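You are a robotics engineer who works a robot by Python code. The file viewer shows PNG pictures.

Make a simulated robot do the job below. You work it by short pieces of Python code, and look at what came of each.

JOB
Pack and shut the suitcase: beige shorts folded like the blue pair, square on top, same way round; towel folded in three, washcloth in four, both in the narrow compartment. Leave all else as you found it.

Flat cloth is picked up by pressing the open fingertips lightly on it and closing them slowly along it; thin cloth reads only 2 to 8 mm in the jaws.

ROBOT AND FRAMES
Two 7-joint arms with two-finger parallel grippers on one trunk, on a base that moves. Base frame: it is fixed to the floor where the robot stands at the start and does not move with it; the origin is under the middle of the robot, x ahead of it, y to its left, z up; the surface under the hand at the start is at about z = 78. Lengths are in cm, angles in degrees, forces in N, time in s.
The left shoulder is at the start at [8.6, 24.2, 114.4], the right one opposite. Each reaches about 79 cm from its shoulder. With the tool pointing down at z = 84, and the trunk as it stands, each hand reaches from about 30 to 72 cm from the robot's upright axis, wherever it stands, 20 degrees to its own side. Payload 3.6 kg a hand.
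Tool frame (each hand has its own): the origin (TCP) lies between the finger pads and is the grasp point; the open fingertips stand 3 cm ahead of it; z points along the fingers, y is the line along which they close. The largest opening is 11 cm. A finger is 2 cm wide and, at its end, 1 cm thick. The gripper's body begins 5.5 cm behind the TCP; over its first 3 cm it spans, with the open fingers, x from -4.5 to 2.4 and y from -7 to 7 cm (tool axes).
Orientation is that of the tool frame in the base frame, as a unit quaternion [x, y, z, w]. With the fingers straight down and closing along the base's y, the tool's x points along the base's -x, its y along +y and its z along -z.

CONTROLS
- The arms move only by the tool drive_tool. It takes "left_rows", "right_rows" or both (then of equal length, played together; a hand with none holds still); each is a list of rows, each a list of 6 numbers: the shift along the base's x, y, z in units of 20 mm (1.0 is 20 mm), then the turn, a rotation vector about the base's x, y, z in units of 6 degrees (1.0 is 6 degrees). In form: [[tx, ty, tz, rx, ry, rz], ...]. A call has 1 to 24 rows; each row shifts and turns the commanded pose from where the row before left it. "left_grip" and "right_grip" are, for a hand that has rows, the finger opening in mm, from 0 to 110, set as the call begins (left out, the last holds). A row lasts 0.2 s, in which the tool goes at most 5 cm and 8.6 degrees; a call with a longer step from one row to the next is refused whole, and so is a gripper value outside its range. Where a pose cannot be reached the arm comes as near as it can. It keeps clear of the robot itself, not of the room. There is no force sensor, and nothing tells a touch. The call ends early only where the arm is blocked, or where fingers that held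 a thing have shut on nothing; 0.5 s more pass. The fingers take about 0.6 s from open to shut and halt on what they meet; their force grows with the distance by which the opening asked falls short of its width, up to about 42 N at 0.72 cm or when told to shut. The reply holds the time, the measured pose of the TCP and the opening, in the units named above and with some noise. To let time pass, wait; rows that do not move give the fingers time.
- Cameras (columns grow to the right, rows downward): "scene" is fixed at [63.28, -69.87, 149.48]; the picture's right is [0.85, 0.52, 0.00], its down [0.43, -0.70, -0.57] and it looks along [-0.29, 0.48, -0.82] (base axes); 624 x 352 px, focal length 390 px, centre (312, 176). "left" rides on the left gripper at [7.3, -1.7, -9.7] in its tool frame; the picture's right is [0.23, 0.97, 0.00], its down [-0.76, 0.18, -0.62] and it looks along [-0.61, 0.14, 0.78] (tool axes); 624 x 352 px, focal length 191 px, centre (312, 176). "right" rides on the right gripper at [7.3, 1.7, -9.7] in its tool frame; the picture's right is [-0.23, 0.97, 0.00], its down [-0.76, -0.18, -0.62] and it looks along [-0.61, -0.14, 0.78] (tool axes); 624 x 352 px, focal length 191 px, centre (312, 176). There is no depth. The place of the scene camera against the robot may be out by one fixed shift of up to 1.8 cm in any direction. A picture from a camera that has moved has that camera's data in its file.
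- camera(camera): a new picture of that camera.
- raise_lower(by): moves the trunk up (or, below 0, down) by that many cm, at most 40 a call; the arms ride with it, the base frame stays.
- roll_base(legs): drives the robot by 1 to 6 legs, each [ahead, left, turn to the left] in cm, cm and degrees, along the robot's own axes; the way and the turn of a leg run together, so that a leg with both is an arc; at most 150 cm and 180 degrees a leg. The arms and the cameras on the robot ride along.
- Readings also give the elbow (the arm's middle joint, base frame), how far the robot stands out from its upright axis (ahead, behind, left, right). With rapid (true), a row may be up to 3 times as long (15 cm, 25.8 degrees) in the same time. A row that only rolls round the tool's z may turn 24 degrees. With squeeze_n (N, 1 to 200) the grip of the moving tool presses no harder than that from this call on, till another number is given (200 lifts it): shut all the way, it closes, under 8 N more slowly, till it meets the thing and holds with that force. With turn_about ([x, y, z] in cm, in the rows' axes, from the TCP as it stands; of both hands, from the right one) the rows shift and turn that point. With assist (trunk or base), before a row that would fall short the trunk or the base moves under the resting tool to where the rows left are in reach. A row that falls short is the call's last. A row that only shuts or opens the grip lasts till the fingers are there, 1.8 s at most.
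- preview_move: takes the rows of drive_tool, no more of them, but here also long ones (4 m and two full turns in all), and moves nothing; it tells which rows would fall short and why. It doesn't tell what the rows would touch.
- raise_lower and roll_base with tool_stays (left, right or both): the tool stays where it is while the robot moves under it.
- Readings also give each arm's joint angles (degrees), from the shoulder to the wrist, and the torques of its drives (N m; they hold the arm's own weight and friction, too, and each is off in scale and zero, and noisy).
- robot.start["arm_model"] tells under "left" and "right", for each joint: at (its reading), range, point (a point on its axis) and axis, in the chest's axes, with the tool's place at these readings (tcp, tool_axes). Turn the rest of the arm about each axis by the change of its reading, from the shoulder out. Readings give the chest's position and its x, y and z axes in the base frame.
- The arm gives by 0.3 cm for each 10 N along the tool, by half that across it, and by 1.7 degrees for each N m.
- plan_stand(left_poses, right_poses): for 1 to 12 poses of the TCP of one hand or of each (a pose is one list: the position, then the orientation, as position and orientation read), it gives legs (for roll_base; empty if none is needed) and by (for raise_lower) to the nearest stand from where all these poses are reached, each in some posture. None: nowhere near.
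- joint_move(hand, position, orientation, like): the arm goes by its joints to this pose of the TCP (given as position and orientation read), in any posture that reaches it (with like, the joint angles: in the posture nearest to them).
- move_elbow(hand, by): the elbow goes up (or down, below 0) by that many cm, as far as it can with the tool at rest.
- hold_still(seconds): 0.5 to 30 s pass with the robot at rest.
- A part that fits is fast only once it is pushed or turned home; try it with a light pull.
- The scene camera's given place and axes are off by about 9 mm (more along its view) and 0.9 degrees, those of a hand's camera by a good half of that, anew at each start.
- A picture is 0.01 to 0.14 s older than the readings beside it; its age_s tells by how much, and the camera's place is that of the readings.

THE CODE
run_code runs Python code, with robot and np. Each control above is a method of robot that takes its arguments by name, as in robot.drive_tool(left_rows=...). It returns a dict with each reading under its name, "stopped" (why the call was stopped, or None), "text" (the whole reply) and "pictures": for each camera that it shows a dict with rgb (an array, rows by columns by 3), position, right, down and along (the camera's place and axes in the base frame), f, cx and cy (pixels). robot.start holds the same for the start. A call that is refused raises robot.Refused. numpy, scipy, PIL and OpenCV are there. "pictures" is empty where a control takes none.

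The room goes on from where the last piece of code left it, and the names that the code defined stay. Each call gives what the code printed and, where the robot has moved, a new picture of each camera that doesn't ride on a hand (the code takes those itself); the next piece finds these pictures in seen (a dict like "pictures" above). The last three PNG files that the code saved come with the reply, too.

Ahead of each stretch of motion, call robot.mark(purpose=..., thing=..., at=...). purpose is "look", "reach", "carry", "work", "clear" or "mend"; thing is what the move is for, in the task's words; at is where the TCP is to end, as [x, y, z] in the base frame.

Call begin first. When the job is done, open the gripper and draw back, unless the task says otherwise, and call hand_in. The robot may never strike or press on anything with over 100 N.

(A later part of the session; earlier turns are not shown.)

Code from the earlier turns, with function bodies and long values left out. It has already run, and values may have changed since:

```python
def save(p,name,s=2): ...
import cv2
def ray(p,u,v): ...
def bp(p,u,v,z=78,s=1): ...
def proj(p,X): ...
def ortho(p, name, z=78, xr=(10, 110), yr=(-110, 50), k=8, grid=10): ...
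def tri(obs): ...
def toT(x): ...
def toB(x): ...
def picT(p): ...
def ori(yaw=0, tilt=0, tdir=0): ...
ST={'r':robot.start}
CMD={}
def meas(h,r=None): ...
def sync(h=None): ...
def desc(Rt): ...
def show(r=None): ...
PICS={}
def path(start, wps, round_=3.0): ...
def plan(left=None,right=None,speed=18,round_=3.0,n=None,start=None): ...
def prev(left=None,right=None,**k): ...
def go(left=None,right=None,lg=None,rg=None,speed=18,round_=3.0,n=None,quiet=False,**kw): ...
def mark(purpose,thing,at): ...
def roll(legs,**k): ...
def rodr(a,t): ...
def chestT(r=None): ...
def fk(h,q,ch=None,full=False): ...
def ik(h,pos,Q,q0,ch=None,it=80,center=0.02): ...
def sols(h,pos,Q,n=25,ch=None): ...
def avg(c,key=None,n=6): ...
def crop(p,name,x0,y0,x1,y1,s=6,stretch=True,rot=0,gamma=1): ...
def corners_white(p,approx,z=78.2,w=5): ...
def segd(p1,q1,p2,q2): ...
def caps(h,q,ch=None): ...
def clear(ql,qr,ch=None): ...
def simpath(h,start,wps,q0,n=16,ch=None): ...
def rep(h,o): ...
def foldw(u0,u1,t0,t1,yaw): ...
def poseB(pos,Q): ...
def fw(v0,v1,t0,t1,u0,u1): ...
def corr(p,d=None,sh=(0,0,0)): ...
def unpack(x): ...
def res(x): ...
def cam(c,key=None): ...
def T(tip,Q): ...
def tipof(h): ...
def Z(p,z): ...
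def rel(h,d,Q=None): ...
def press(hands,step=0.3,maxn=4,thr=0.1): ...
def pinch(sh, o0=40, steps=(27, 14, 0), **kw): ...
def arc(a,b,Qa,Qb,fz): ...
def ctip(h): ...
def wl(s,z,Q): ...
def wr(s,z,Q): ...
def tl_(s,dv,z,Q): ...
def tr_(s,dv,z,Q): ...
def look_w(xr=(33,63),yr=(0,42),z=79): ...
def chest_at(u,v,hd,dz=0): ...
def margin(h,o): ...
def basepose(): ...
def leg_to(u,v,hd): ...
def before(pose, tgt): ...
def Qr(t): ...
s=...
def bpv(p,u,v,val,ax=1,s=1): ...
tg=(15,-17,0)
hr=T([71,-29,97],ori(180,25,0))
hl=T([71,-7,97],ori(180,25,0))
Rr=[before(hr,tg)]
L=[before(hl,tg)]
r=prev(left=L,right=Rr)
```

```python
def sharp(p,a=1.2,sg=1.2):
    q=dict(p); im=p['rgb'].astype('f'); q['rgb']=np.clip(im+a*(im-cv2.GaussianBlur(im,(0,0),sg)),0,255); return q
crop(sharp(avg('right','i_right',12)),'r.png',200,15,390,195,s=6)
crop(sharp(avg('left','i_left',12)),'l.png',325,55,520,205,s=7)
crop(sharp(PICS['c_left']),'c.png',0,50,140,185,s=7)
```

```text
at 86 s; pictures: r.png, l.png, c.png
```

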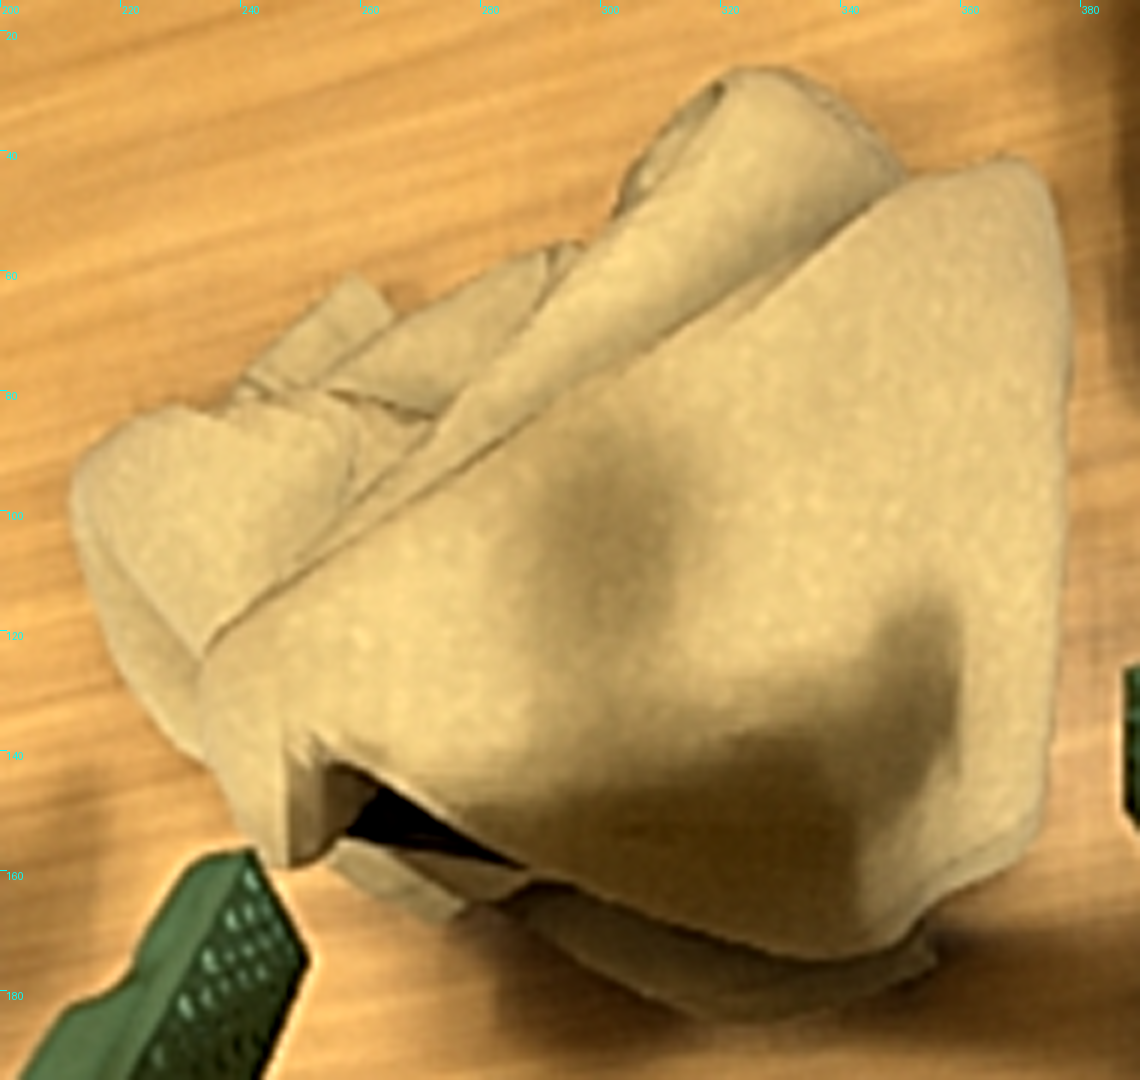

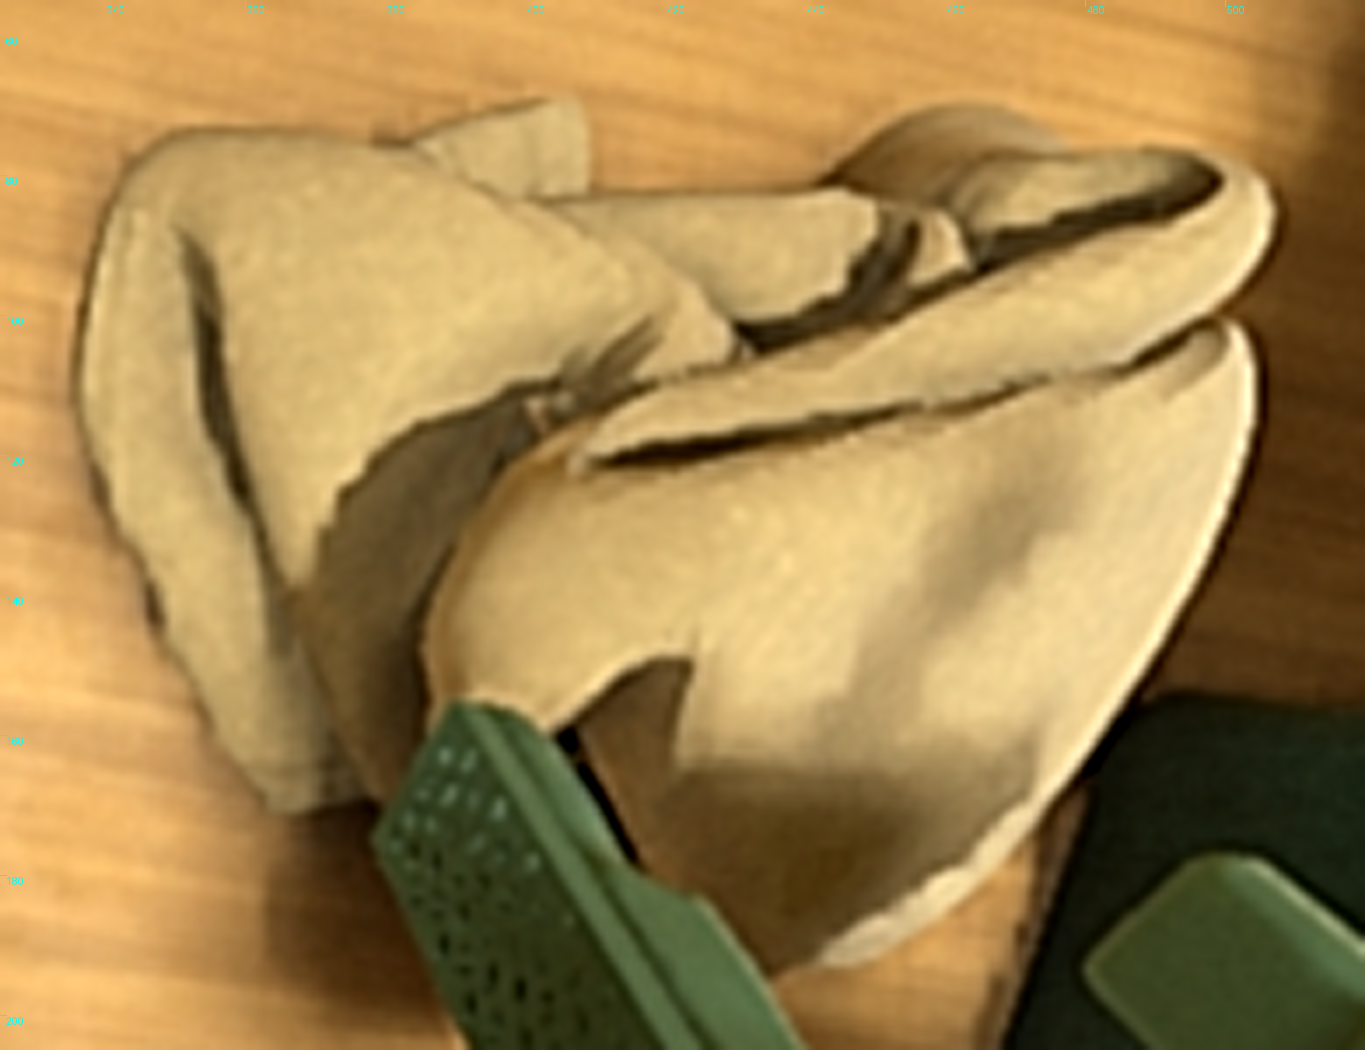

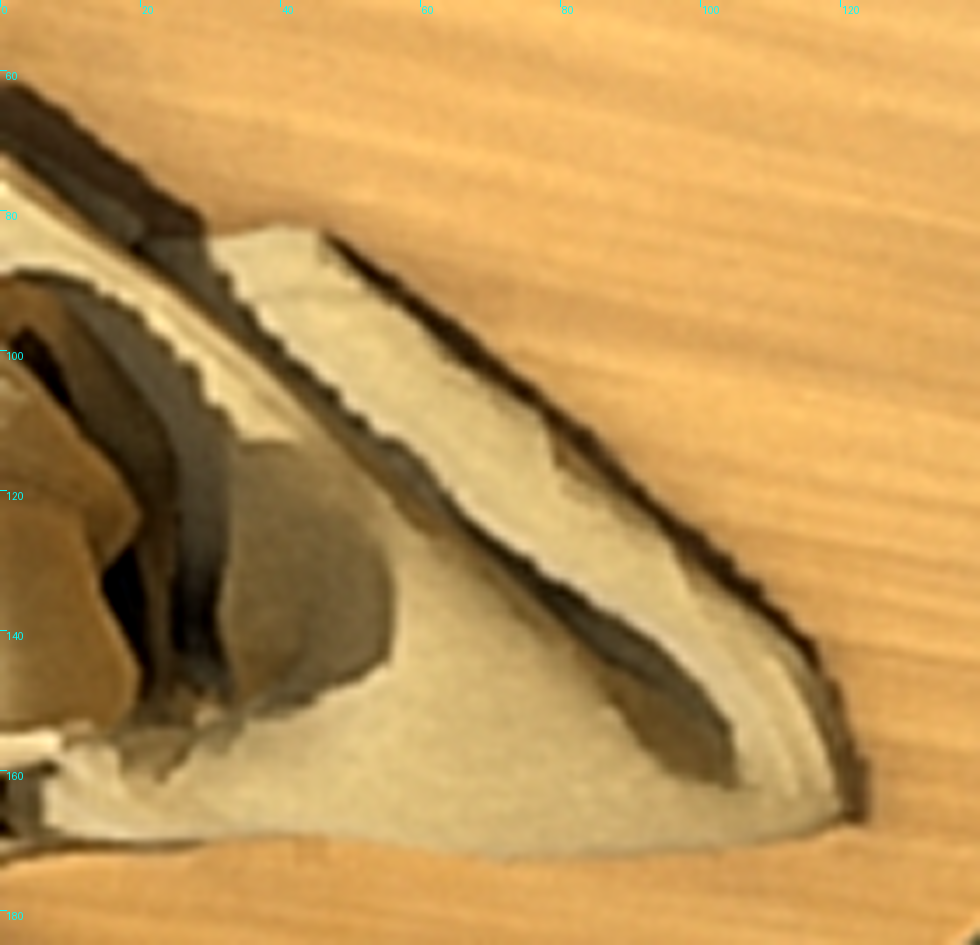

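```python
il,ir,bs=PICS['i_left'],PICS['i_right'],PICS['b_scene']
print('C4',tri([(ir,259,61),(il,406.8,68),(bs,429.5,340.5)]))
print('crotch',tri([(ir,252,138),(il,423,147),(bs,389.5,264)]))
print('piece',tri([(ir,294,55.5),(il,452,83)]))
print('loop',tri([(ir,327,27),(il,505,80)]))
print('C1',tri([(ir,356,175),(bs,294,289),(PICS['b_left'],183.5,90.5)]))
L=[T([79,-17,92],ori(180,32,-10))]; Rr=[T([57,-36,102],ori(180,30,15))]
r=prev(left=L,right=Rr)
if 'every row' in r['text']:
    mark('reach','beige shorts, free corner',L[-1][0])
    go(left=L,right=Rr,lg=70,speed=18)
    save(sharp(avg('left','j_left',10)),'l.png'); crop(sharp(PICS['j_left']),'l2.png',280,80,500,220,s=6)
```

```text
C4 (array([ 84.65, -21.74,  79.27]), [array([-1.4,  0.4]), array([ 0.2, -2.5]), array([-2.8,  0. ])])
crotch (array([ 72.98, -21.46,  89.24]), [array([-2.2,  0.9]), array([ 0.3, -1.5]), array([-1.8,  0.7])])
piece (array([ 82.92, -27.86,  82.14]), [array([0.2, 1. ]), array([ 0.5, -0.9])])
loop (array([ 83.71, -32.73,  85.36]), [array([0.2, 1.7]), array([ 1. , -1.3])])
C1 (array([ 63.73, -33.78,  78.8 ]), [array([-1.4,  0.2]), array([-0.8,  0.6]), array([-0.6,  0.1])])
every row is in reach
t 88.1 stopped None base [ 14.79 -17.02] -0.4 chest [ 21.34 -17.   114.79]
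  left [ 77.46 -16.66  94.46] yaw -179.9 tilt 31.8 dir -10 open 6.99 J [113.8, 8.2, -116.5, 80.8, -122.2, 64.0, 65.4] elb [ 54.14   8.88 120.27]
  right [ 55.56 -36.34 104.59] yaw 179.9 tilt 29.8 dir 15 open 10.99 J [98.7, 58.8, -70.5, 143.7, -139.9, 110.4, 47.2] elb [ 41.41 -66.55 114.8 ]
at 88 s; pictures: scene, l.png, l2.png
```

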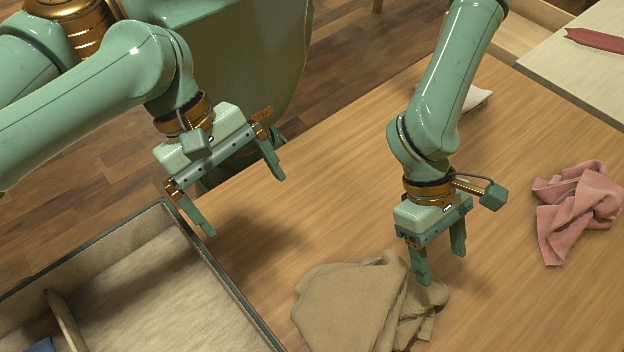

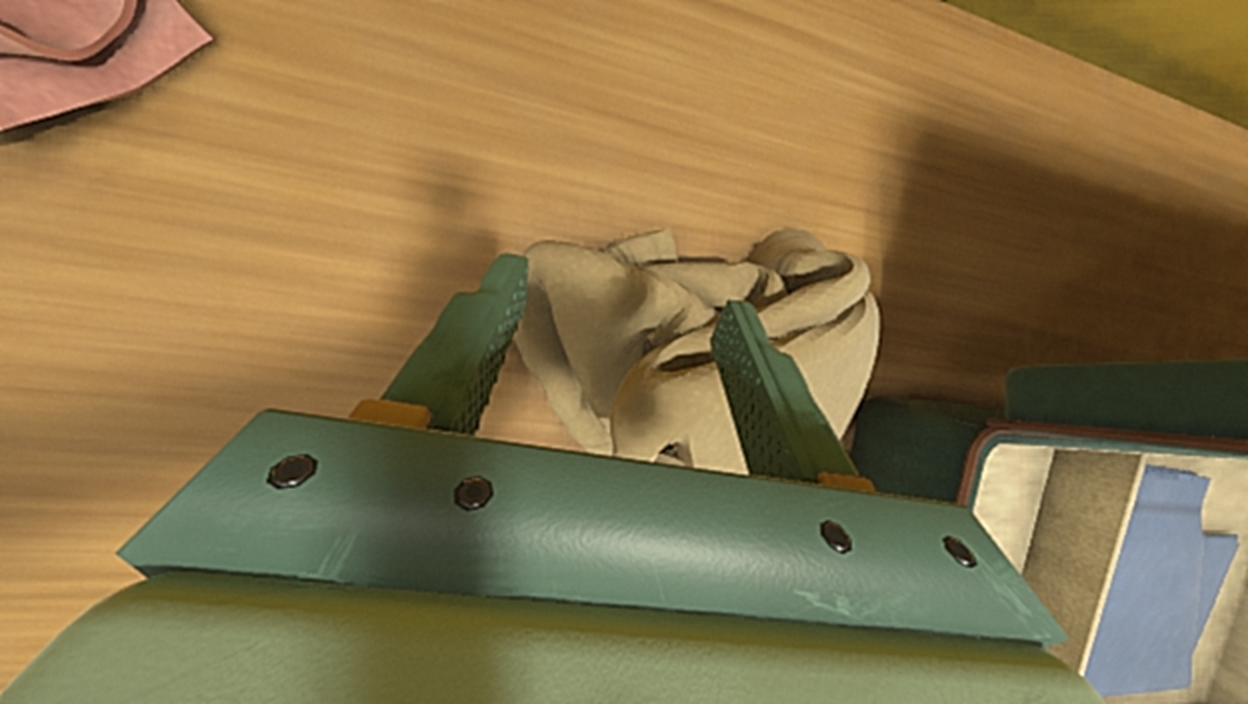

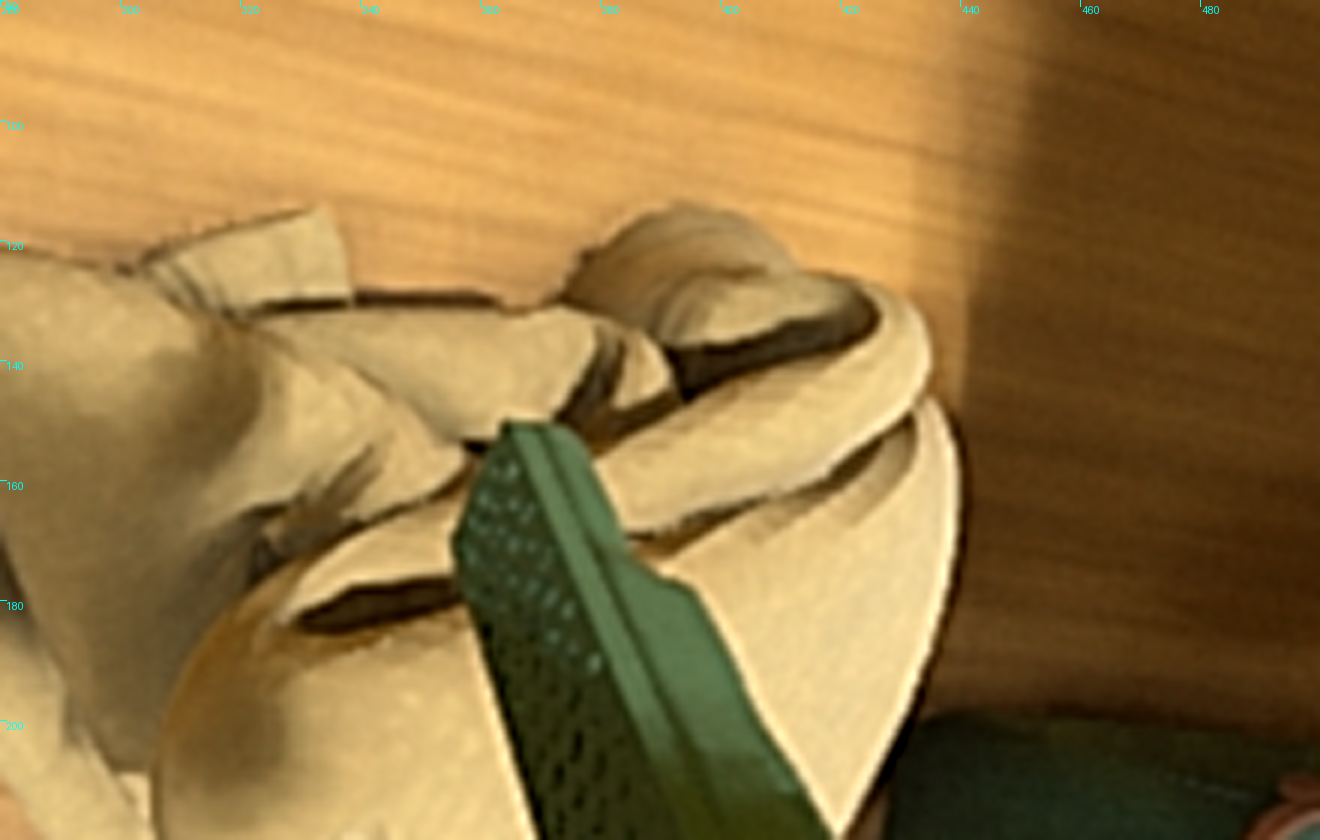

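```python
jl=PICS['j_left']
print(tri([(jl,334,114.3),(il,406.8,68),(ir,259,61)]))
ortho(sharp(jl),'o1.png',z=78.8,xr=(72,92),yr=(-32,-8),k=40,grid=2)
ortho(sharp(ir),'o2.png',z=78.8,xr=(72,92),yr=(-32,-8),k=40,grid=2)
for t in(15,22,28):
    Q=ori(180+20,t,20-0)
    print(t); r=prev(left=[T([83.3,-19.3,86],Q),T([83.3,-19.3,78.4],Q)])
```

```text
(array([ 84.53, -21.94,  79.1 ]), [array([-0.1, -0.2]), array([ 0.6, -1. ]), array([0.4, 1.2])])
15
left hand would fall short: row 5, 6, 7 (row 5: joint 2 at its end (1 is at the shoulder); short by 0.6 cm and 2.0 degrees; the last pose is in reach with the trunk moved by -15.0 cm; with assist the robot looks for a place from which the rows are in reach)
22
left hand would fall short: row 5, 6, 7 (row 5: joint 2 at its end (1 is at the shoulder); short by 0.4 cm and 0.0 degrees; the last pose is in reach with the trunk moved by -15.0 cm; with assist the robot looks for a place from which the rows are in reach)
28
left hand would fall short: row 7 (row 7: joint 2 at its end (1 is at the shoulder); short by 1.4 cm and 0.0 degrees; the last pose is in reach with the trunk moved by -10.0 cm; with assist the robot looks for a place from which the rows are in reach)
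at 88 s; pictures: scene, o1.png, o2.png
```

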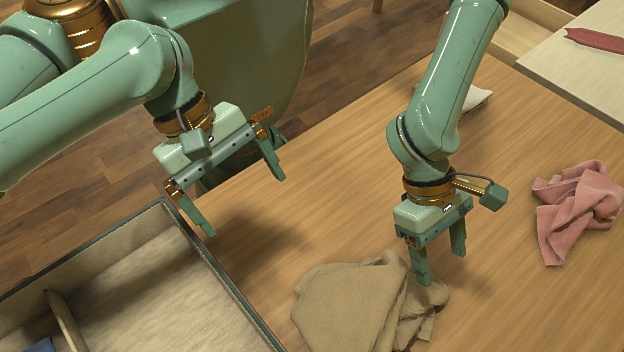

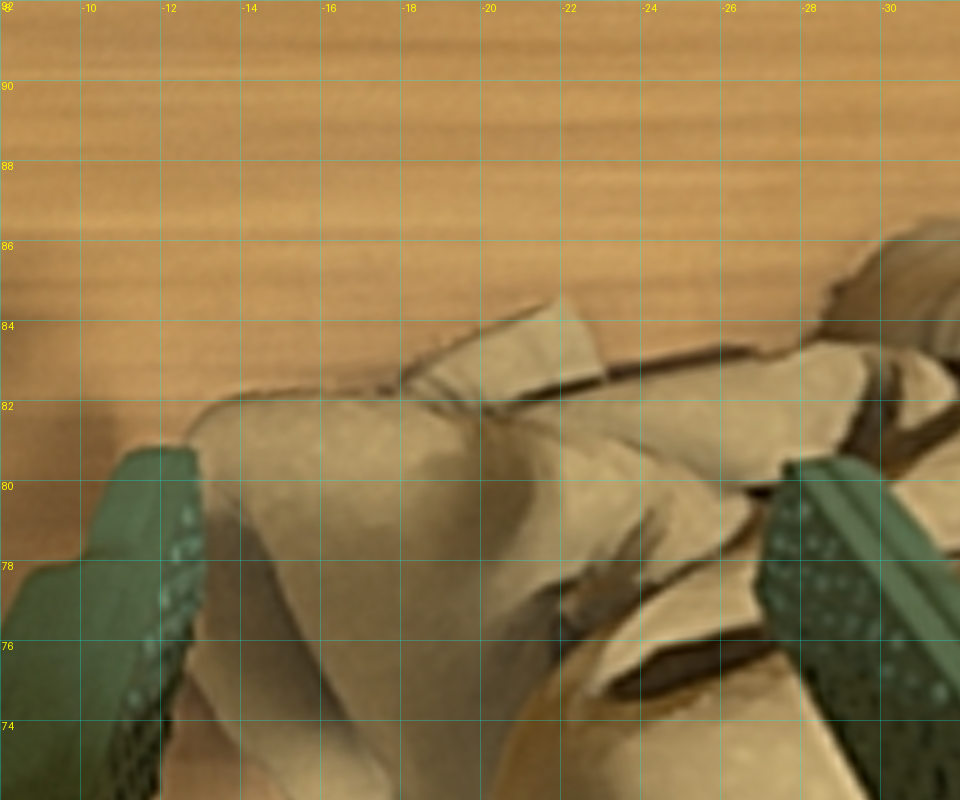

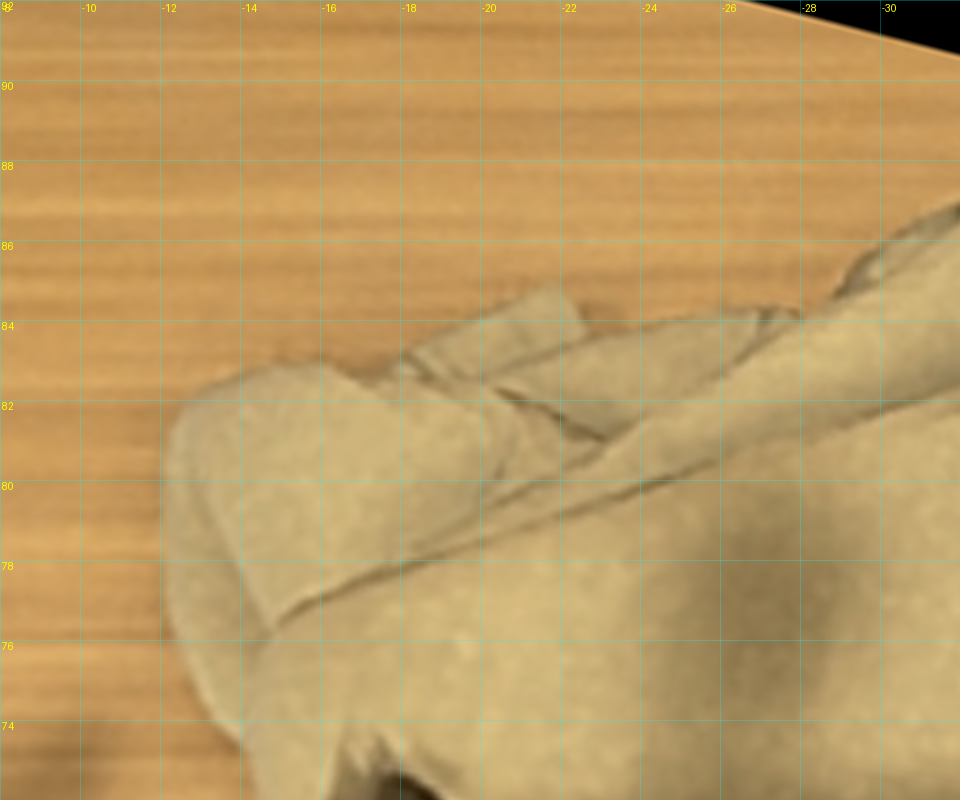

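```python
mark('reach','beige shorts, waist corner',[83.2,-20,81.3])
roll([[0,0,-28]],tool_stays='left')
Qc=ori(205,0,0)
sd=np.array([-0.43,0.9,0]); wd=np.array([-0.9,-0.43,0])
g=np.array([84.55,-21.95,0])+2.4*sd+0.45*wd
L=[T(Z(g+[0.8,0.3,0],89),Qc),T(Z(g+[0.8,0.3,0],83),Qc),T(Z(g+[0.3,0.1,0],80.3),Qc)]
r=prev(left=L+[T(Z(g,78.1),Qc)])
if 'every row' in r['text']:
    go(left=L,lg=36,speed=14)
    save(sharp(avg('left','j_left',4)),'l.png'); crop(avg('scene'),'s.png',340,230,500,352,s=7)
```

```text
t 92.7 stopped None base [ 14.62 -16.94] -28.3 chest [ 20.54 -20.12 114.73]
  left [ 77.47 -16.68  94.5 ] yaw -180.0 tilt 31.9 dir -10 open 6.99 J [128.6, 50.7, -132.9, 114.9, -137.3, 71.0, 81.6] elb [ 61.97  10.9  122.7 ]
  right [ 41.67 -53.22 104.65] yaw 152.0 tilt 29.9 dir -13 open 10.99 J [98.9, 58.6, -70.4, 143.7, -139.8, 110.6, 47.2] elb [ 15.2  -73.3  114.81]
every row is in reach
t 95.6 stopped None base [ 14.62 -16.94] -28.3 chest [ 20.57 -20.12 114.7 ]
  left [ 83.43 -19.88  83.28] yaw -155.0 tilt 0.3 dir 139 open 3.61 J [101.1, 31.9, -118.2, 59.5, -96.9, 78.6, 55.4] elb [ 64.99  -0.45 113.21]
  right [ 41.69 -53.21 104.66] yaw 152.0 tilt 29.9 dir -13 open 10.99 J [99.0, 58.6, -70.4, 143.8, -139.8, 110.7, 47.2] elb [ 15.2  -73.3  114.81]
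at 96 s; pictures: scene, l.png, s.png
```

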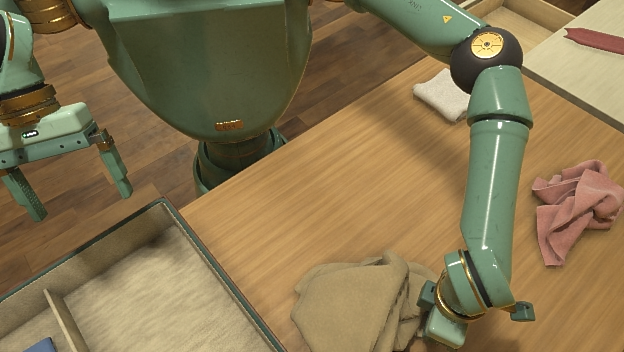

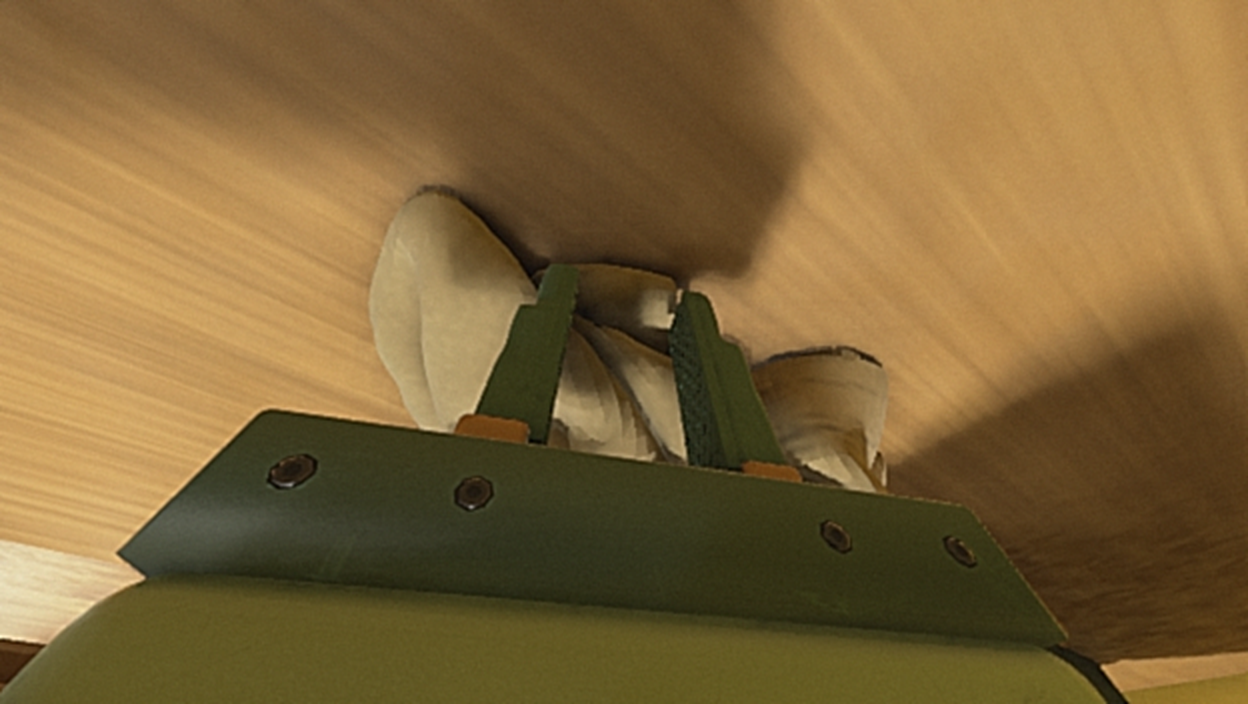

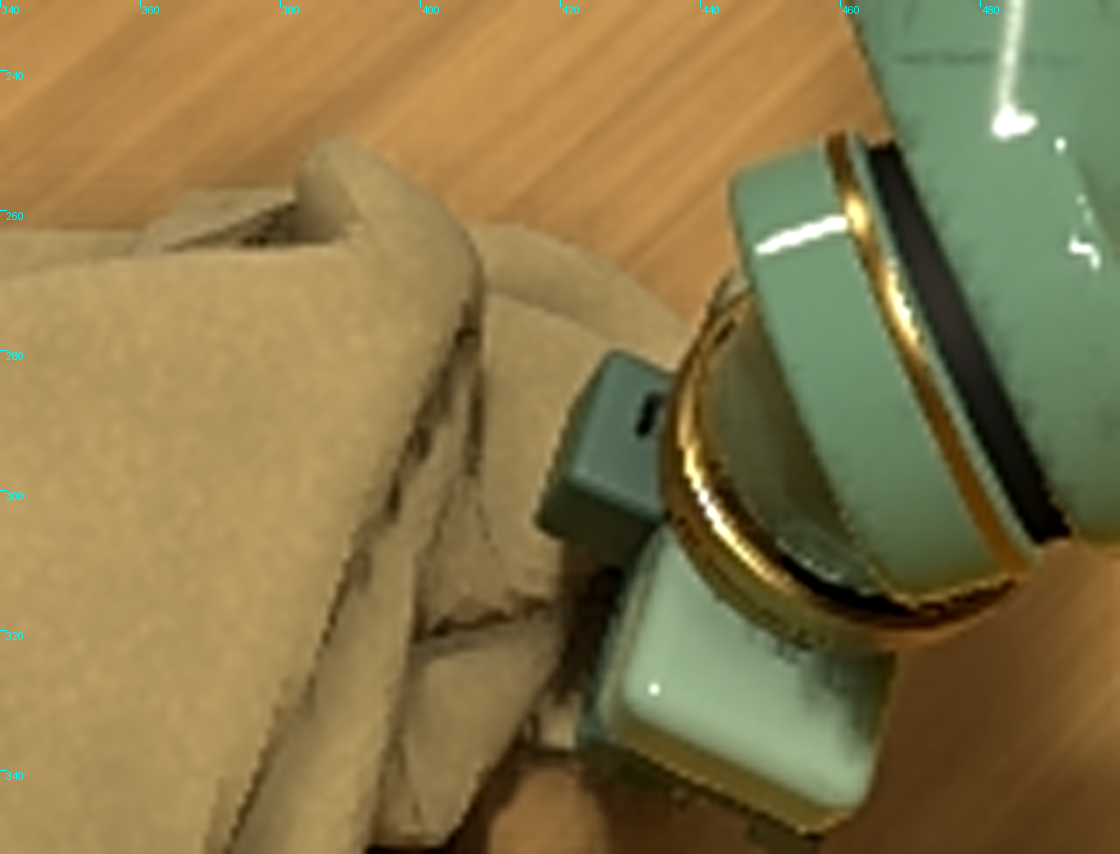

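```python
jl=PICS['j_left']
c4=bp(jl,678,280,78.7,2); print(c4,bp(jl,600,264,78.5,2),bp(jl,540,272,78.5,2),bp(jl,670,355,78.5,2))
g=c4+2.5*sd+0.6*wd; print(g)
go(left=[T(Z(g,78.6),Qc)],speed=6,quiet=True)
press(['left'],0.3,3,thr=0.12)
save(sharp(avg('left','j_left',4)),'l.png')
```

```text
[ 84.65 -21.72  78.7 ] [ 83.24 -18.96  78.5 ] [ 81.51 -17.29  78.5 ] [ 81.52 -24.13  78.5 ]
[ 83.03 -19.73  78.7 ]
left tip [ 83.03 -19.8   78.26] dz -0.04 [17.65, 0.18, 4.35, -1.37, 0.11, -0.05, -0.02]
left tip [ 82.99 -19.78  78.11] dz 0.11 [15.9, 0.24, 3.53, -1.74, 0.14, -0.01, -0.06]
left tip [ 82.97 -19.77  78.07] dz 0.37 [12.96, -0.38, 2.81, -1.0, 0.26, 0.17, -0.08]
at 100 s; pictures: scene, l.png
```

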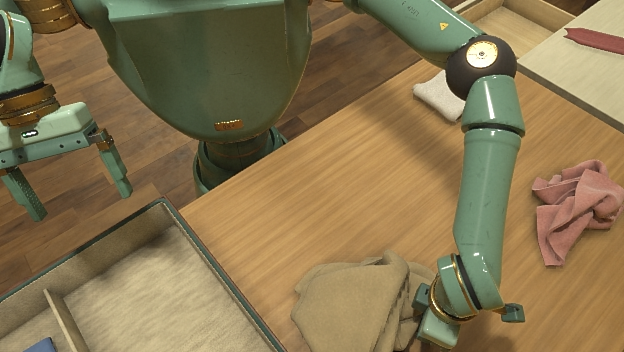

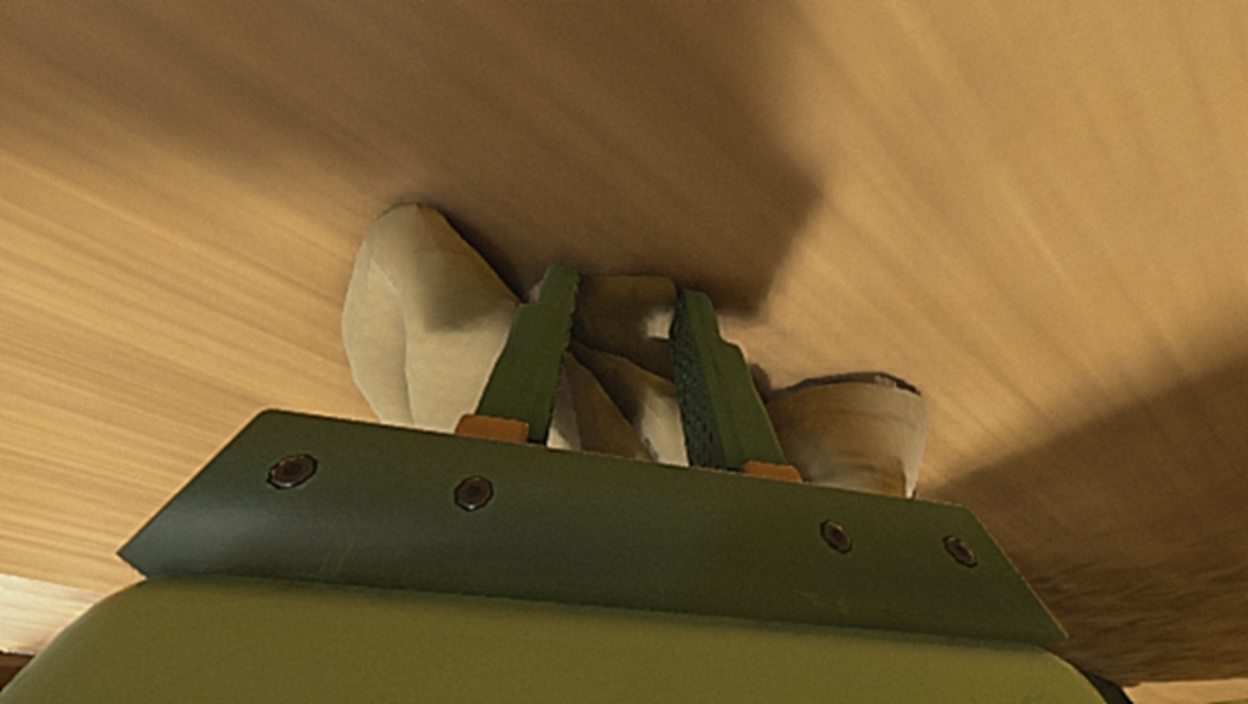

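```python
mark('work','beige shorts, pinch the waist corner',CMD['left'][0])
pinch({'left':sd*0.7+[0,0,0.08]},36,(23,11,0))
save(sharp(avg('left',None,2)),'l.png')
```

```text
23 [('left', 2.32, array([ 82.82, -19.46,  78.09]))]
11 [('left', 1.01, array([ 82.66, -19.04,  78.1 ]))]
0 [('left', 0.0, array([ 82.47, -18.79,  78.12]))]
at 103 s; pictures: scene, l.png
```

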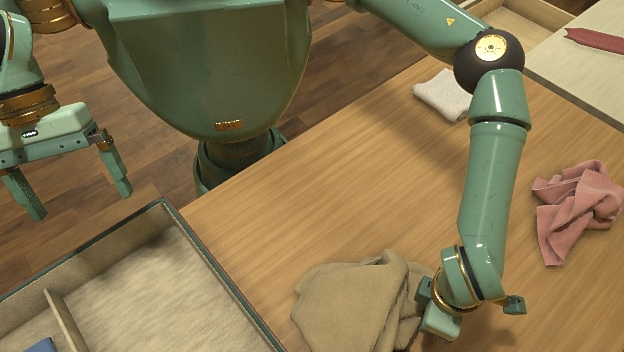

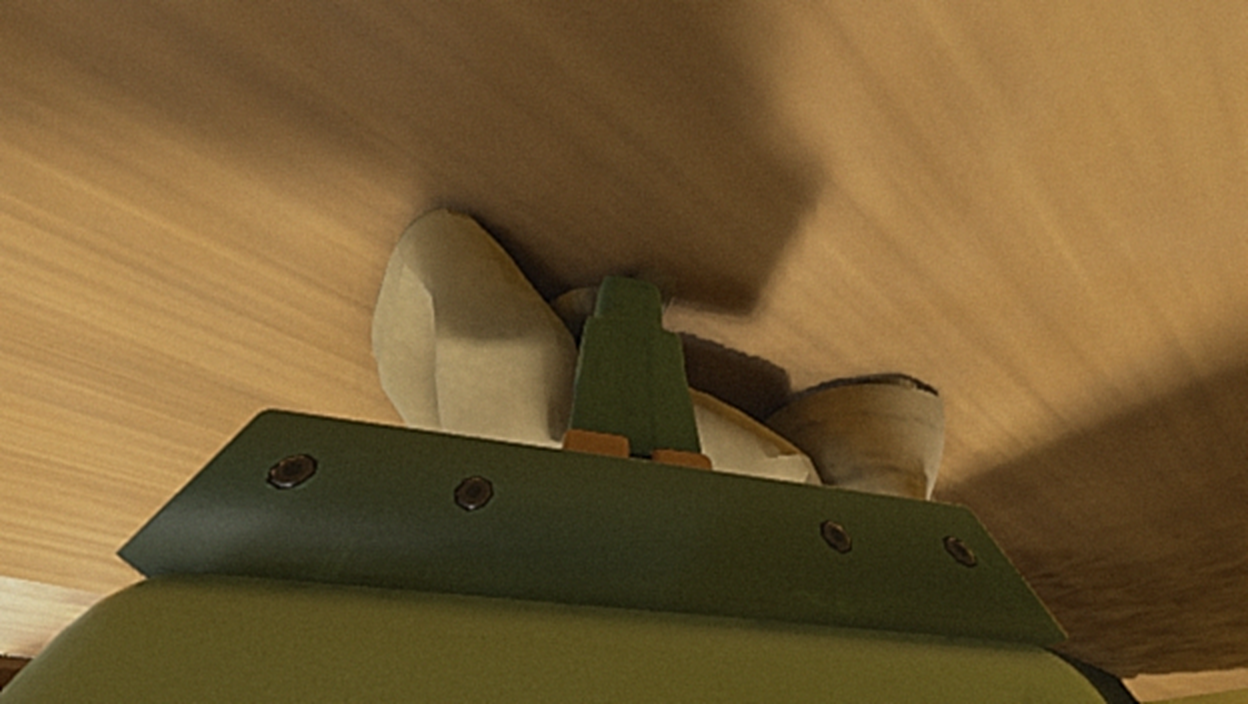

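```python
mark('mend','beige shorts, waist corner',CMD['left'][0]+[0.5,0,3.5])
go(left=rel('left',[0.5,0.2,3.5]),speed=8,quiet=True)
print(ST['r']['left_opening'])
crop(sharp(avg('left','j_left',4)),'l.png',180,70,480,260,s=4,gamma=0.7); crop(avg('scene'),'s.png',340,230,500,352,s=7)
```

```text
0.0
at 104 s; pictures: scene, l.png, s.png
```

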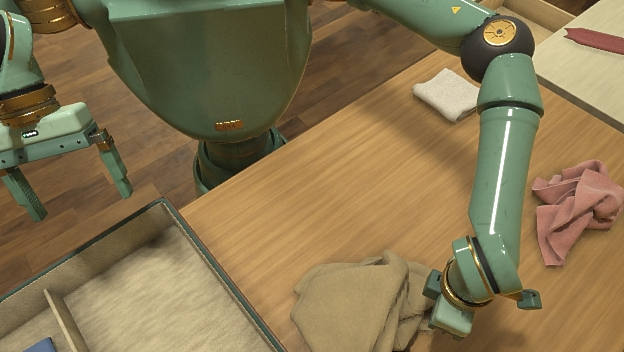

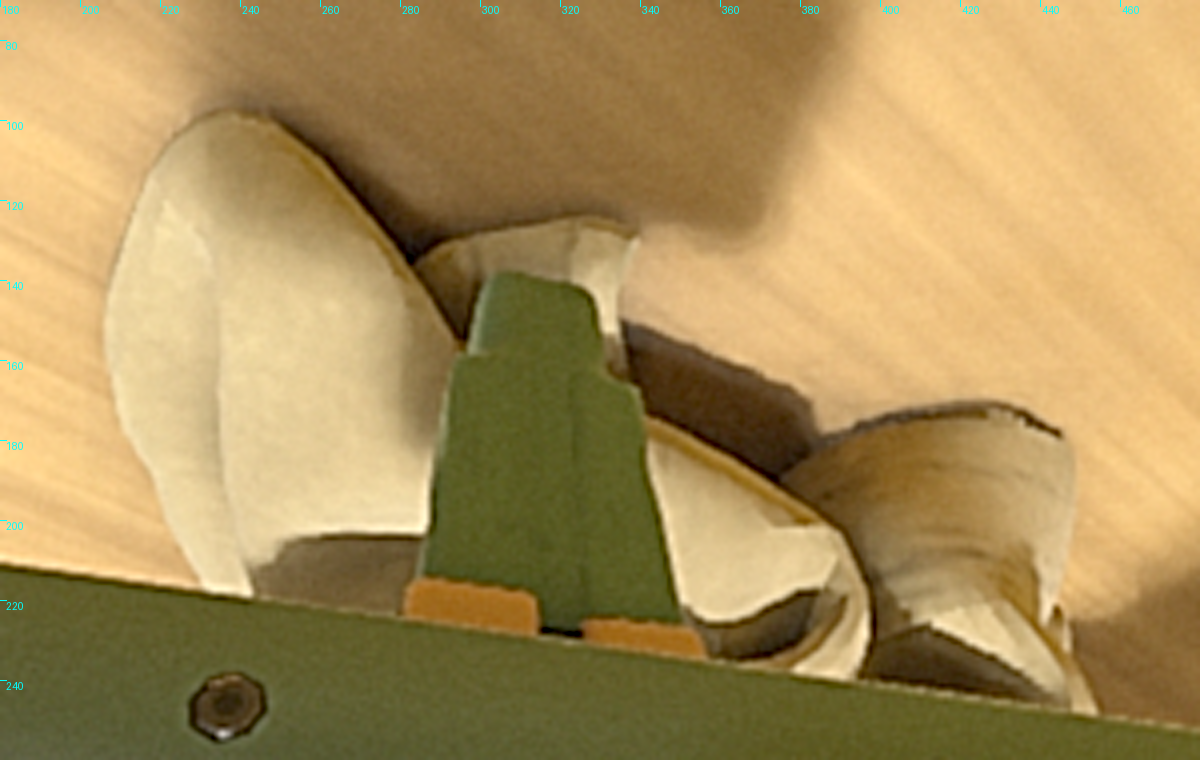

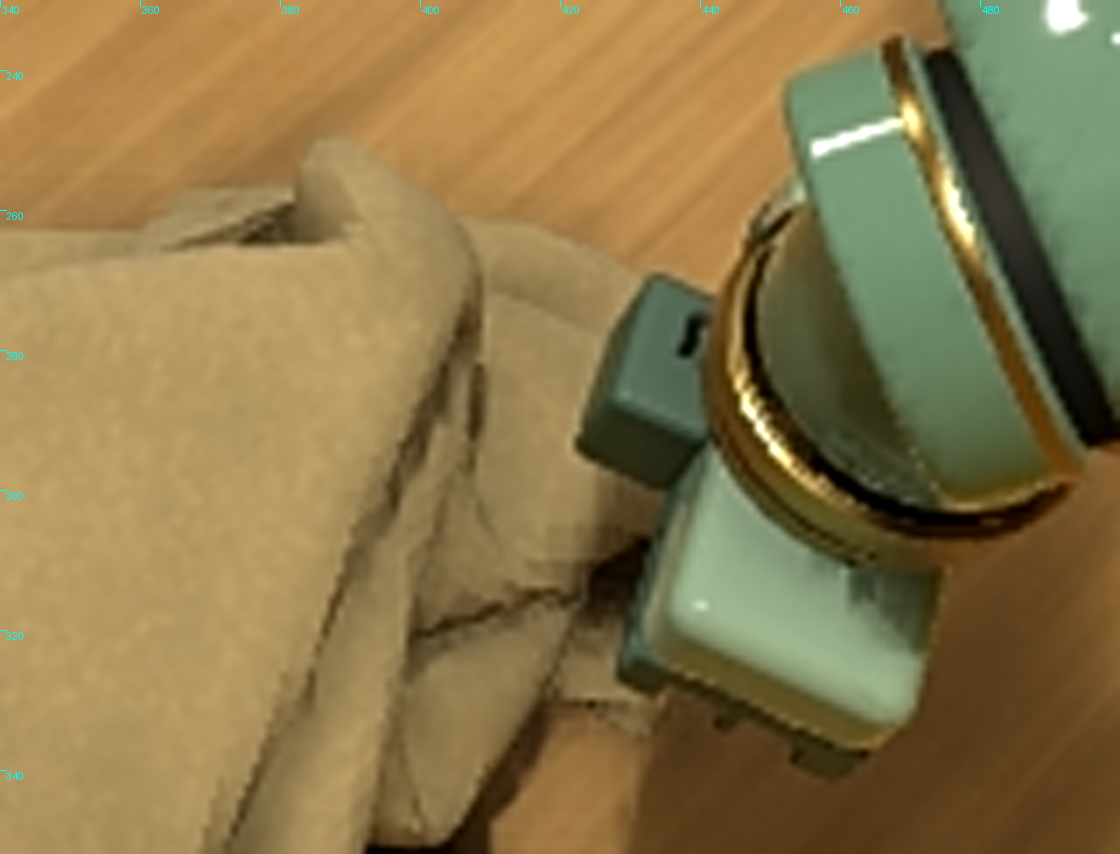

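```python
jl=PICS['j_left']; print(bp(jl,339.5,129,78.6),bp(jl,323,124,78.5),bp(jl,287,135,78.5),bp(jl,334,150,78.5))
ortho(sharp(PICS['b_left']),'o1.png',z=78.8,xr=(56,78),yr=(-42,-12),k=36,grid=2)
ortho(sharp(PICS['b_scene']),'o2.png',z=78.8,xr=(56,78),yr=(-42,-12),k=36,grid=2)
Qh=ori(180,18,0)
r=prev(right=[T([62,-31,90],Qh),T([66,-31,78.5],Qh),T([44,-28,78.5],ori(180,10,0))])
```

```text
[ 84.59 -20.21  78.6 ] [ 84.06 -18.89  78.5 ] [ 81.45 -17.12  78.5 ] [ 82.79 -21.23  78.5 ]
every row is in reach
at 104 s; pictures: scene, o1.png, o2.png
```

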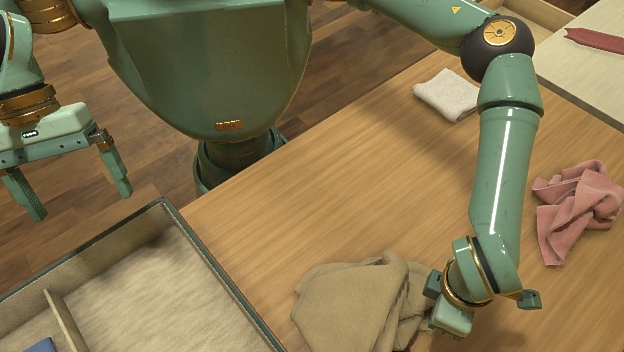

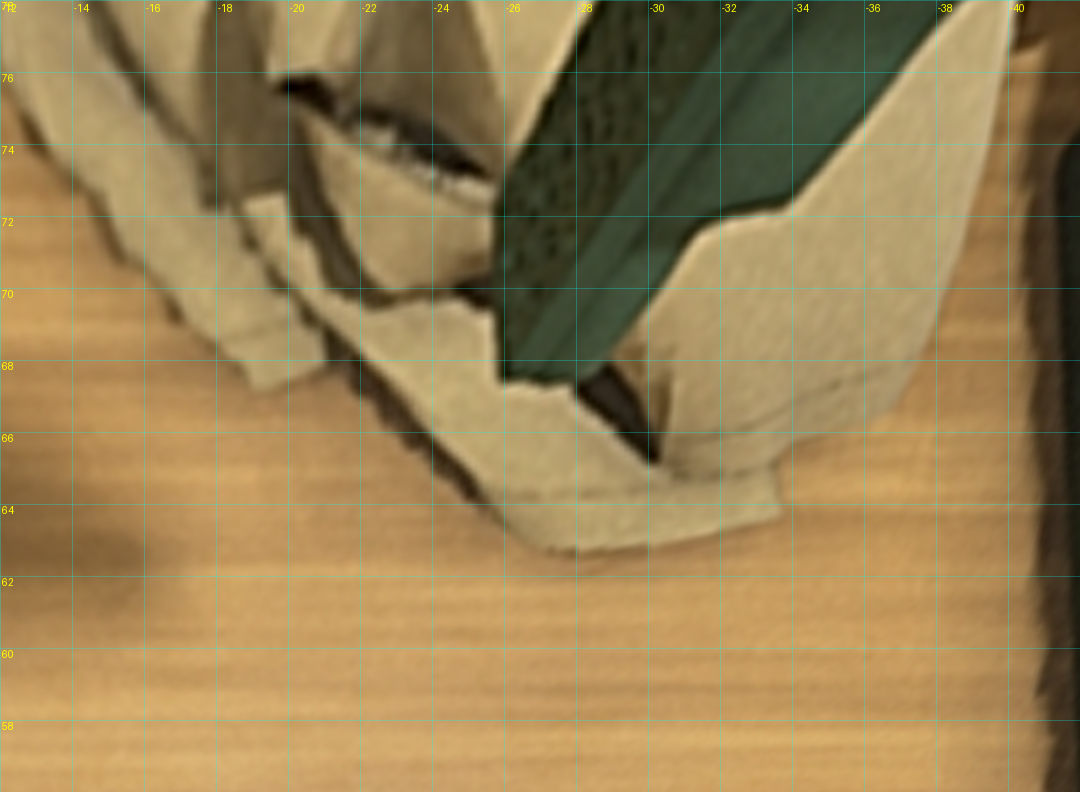

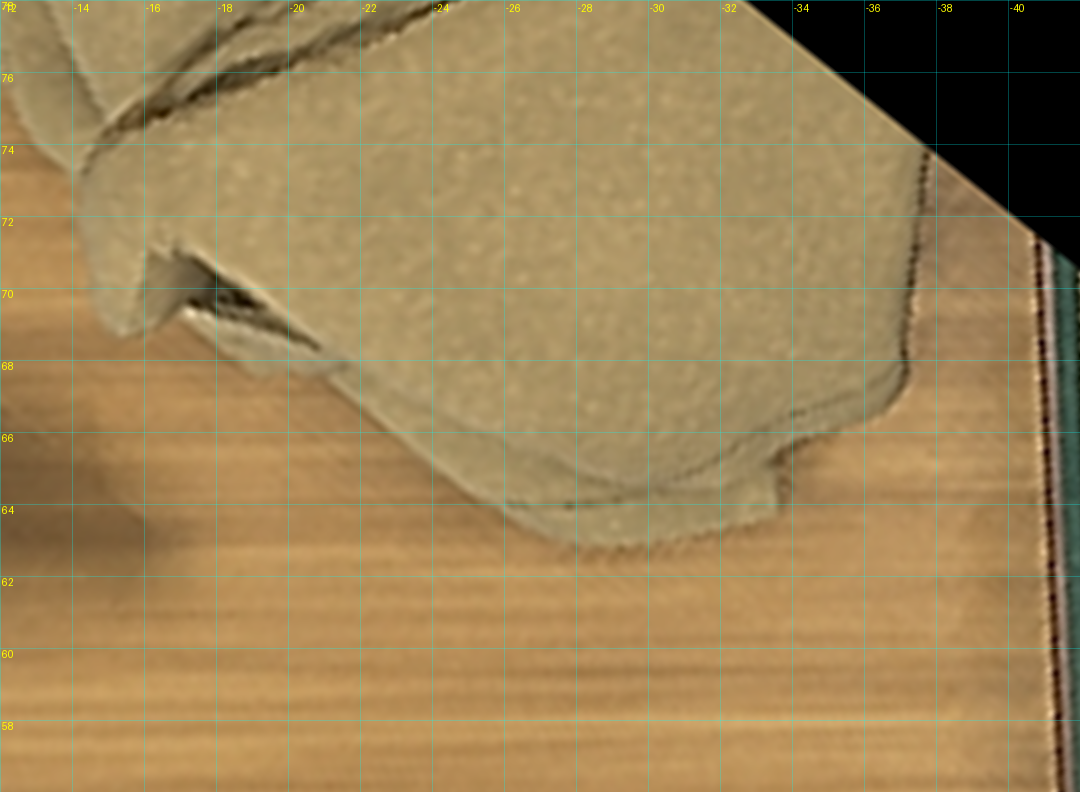

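```python
Qh=ori(196,16,16)
Rr=[T([56,-36,95],ori(180,20,10)),T([65.5,-30.8,86],Qh),T([66.4,-30.6,79.3],Qh)]
L=[T([83.0,-19.3,78.0],Qc)]
r=prev(left=L,right=Rr)
if 'every row' in r['text']:
    mark('reach','beige shorts, hems',Rr[-1][0])
    go(left=L,right=Rr,rg=50,speed=18)
    press(['right'],0.3,4,thr=0.2); print(tipof('left'),ctip('left'))
    save(cam('right'),'r.png')
```

```text
every row is in reach
t 108.1 stopped None base [ 14.62 -16.94] -28.3 chest [ 20.55 -20.13 114.71]
  left [ 83.04 -19.3   81.13] yaw -155.0 tilt 0.2 dir -113 open 0.0 J [98.4, 32.6, -117.4, 59.8, -97.6, 76.0, 56.5] elb [ 64.93   0.05 111.89]
  right [ 65.6  -30.87  82.2 ] yaw -164.2 tilt 15.9 dir 16 open 4.99 J [82.7, -4.9, -92.2, 69.3, -139.0, 82.6, 9.6] elb [ 39.18 -51.36 104.68]
right tip [ 66.48 -30.65  78.98] dz -0.01 [14.16, -2.27, 6.82, 1.58, -0.15, -0.2, 0.03]
right tip [ 66.41 -30.58  78.68] dz -0.01 [13.77, -2.29, 6.49, 1.61, -0.04, -0.07, 0.0]
right tip [ 66.42 -30.6   78.61] dz 0.21 [12.31, -1.82, 5.1, 0.95, -0.05, 0.09, -0.08]
[ 83.03 -19.3   78.13] [ 83.  -19.3  78. ]
at 111 s; pictures: scene, r.png
```

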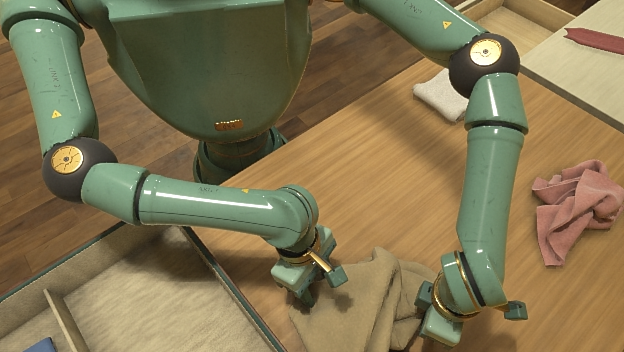

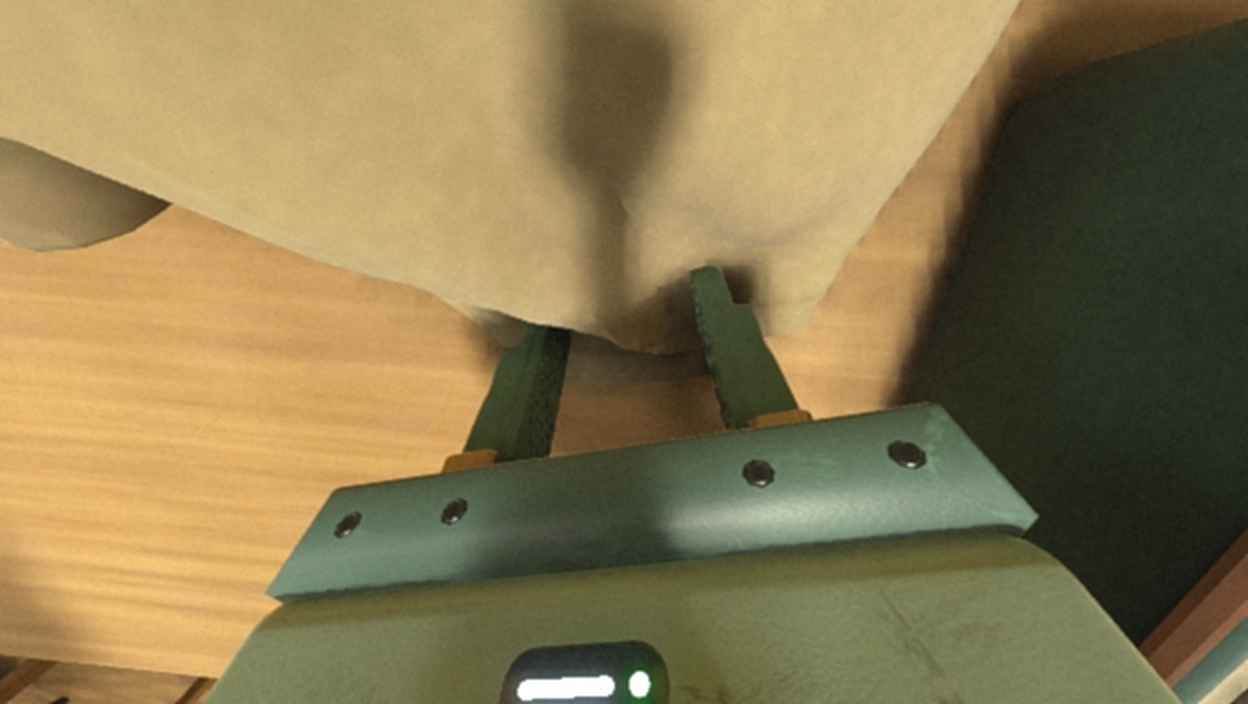

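```python
mark('work','beige shorts, draw the hems out',[45,-24,83])
go(left=rel('left',[0,0,-0.15]),n=1,quiet=True)
pinch({'right':[0,0.3,0.04]},50,(25,0))
go(right=[T([58,-28,80],ori(190,12,10)),T([45,-24,80],ori(180,8,0))],speed=12)
save(avg('scene','k_scene',3),'s.png'); save(cam('left','k_left'),'l.png')
```

```text
25 [('right', 2.35, array([ 66.44, -30.31,  78.63]))]
0 [('right', 0.46, array([ 66.46, -30.06,  78.67]))]
t 115.9 stopped None base [ 14.62 -16.94] -28.3 chest [ 20.48 -20.12 114.77]
  left [ 83.03 -19.34  81.08] yaw -155.0 tilt 0.2 dir -113 open 0.0 J [98.2, 32.5, -117.3, 59.6, -97.6, 75.9, 56.6] elb [ 64.86  -0.08 111.89]
  right [ 44.55 -24.06  82.95] yaw -180.0 tilt 8.3 dir -1 open 0.44 J [87.5, -3.4, -105.3, 112.5, -146.5, 98.9, 61.5] elb [ 39.34 -52.44 106.69]
at 118 s; pictures: scene, s.png, l.png
```

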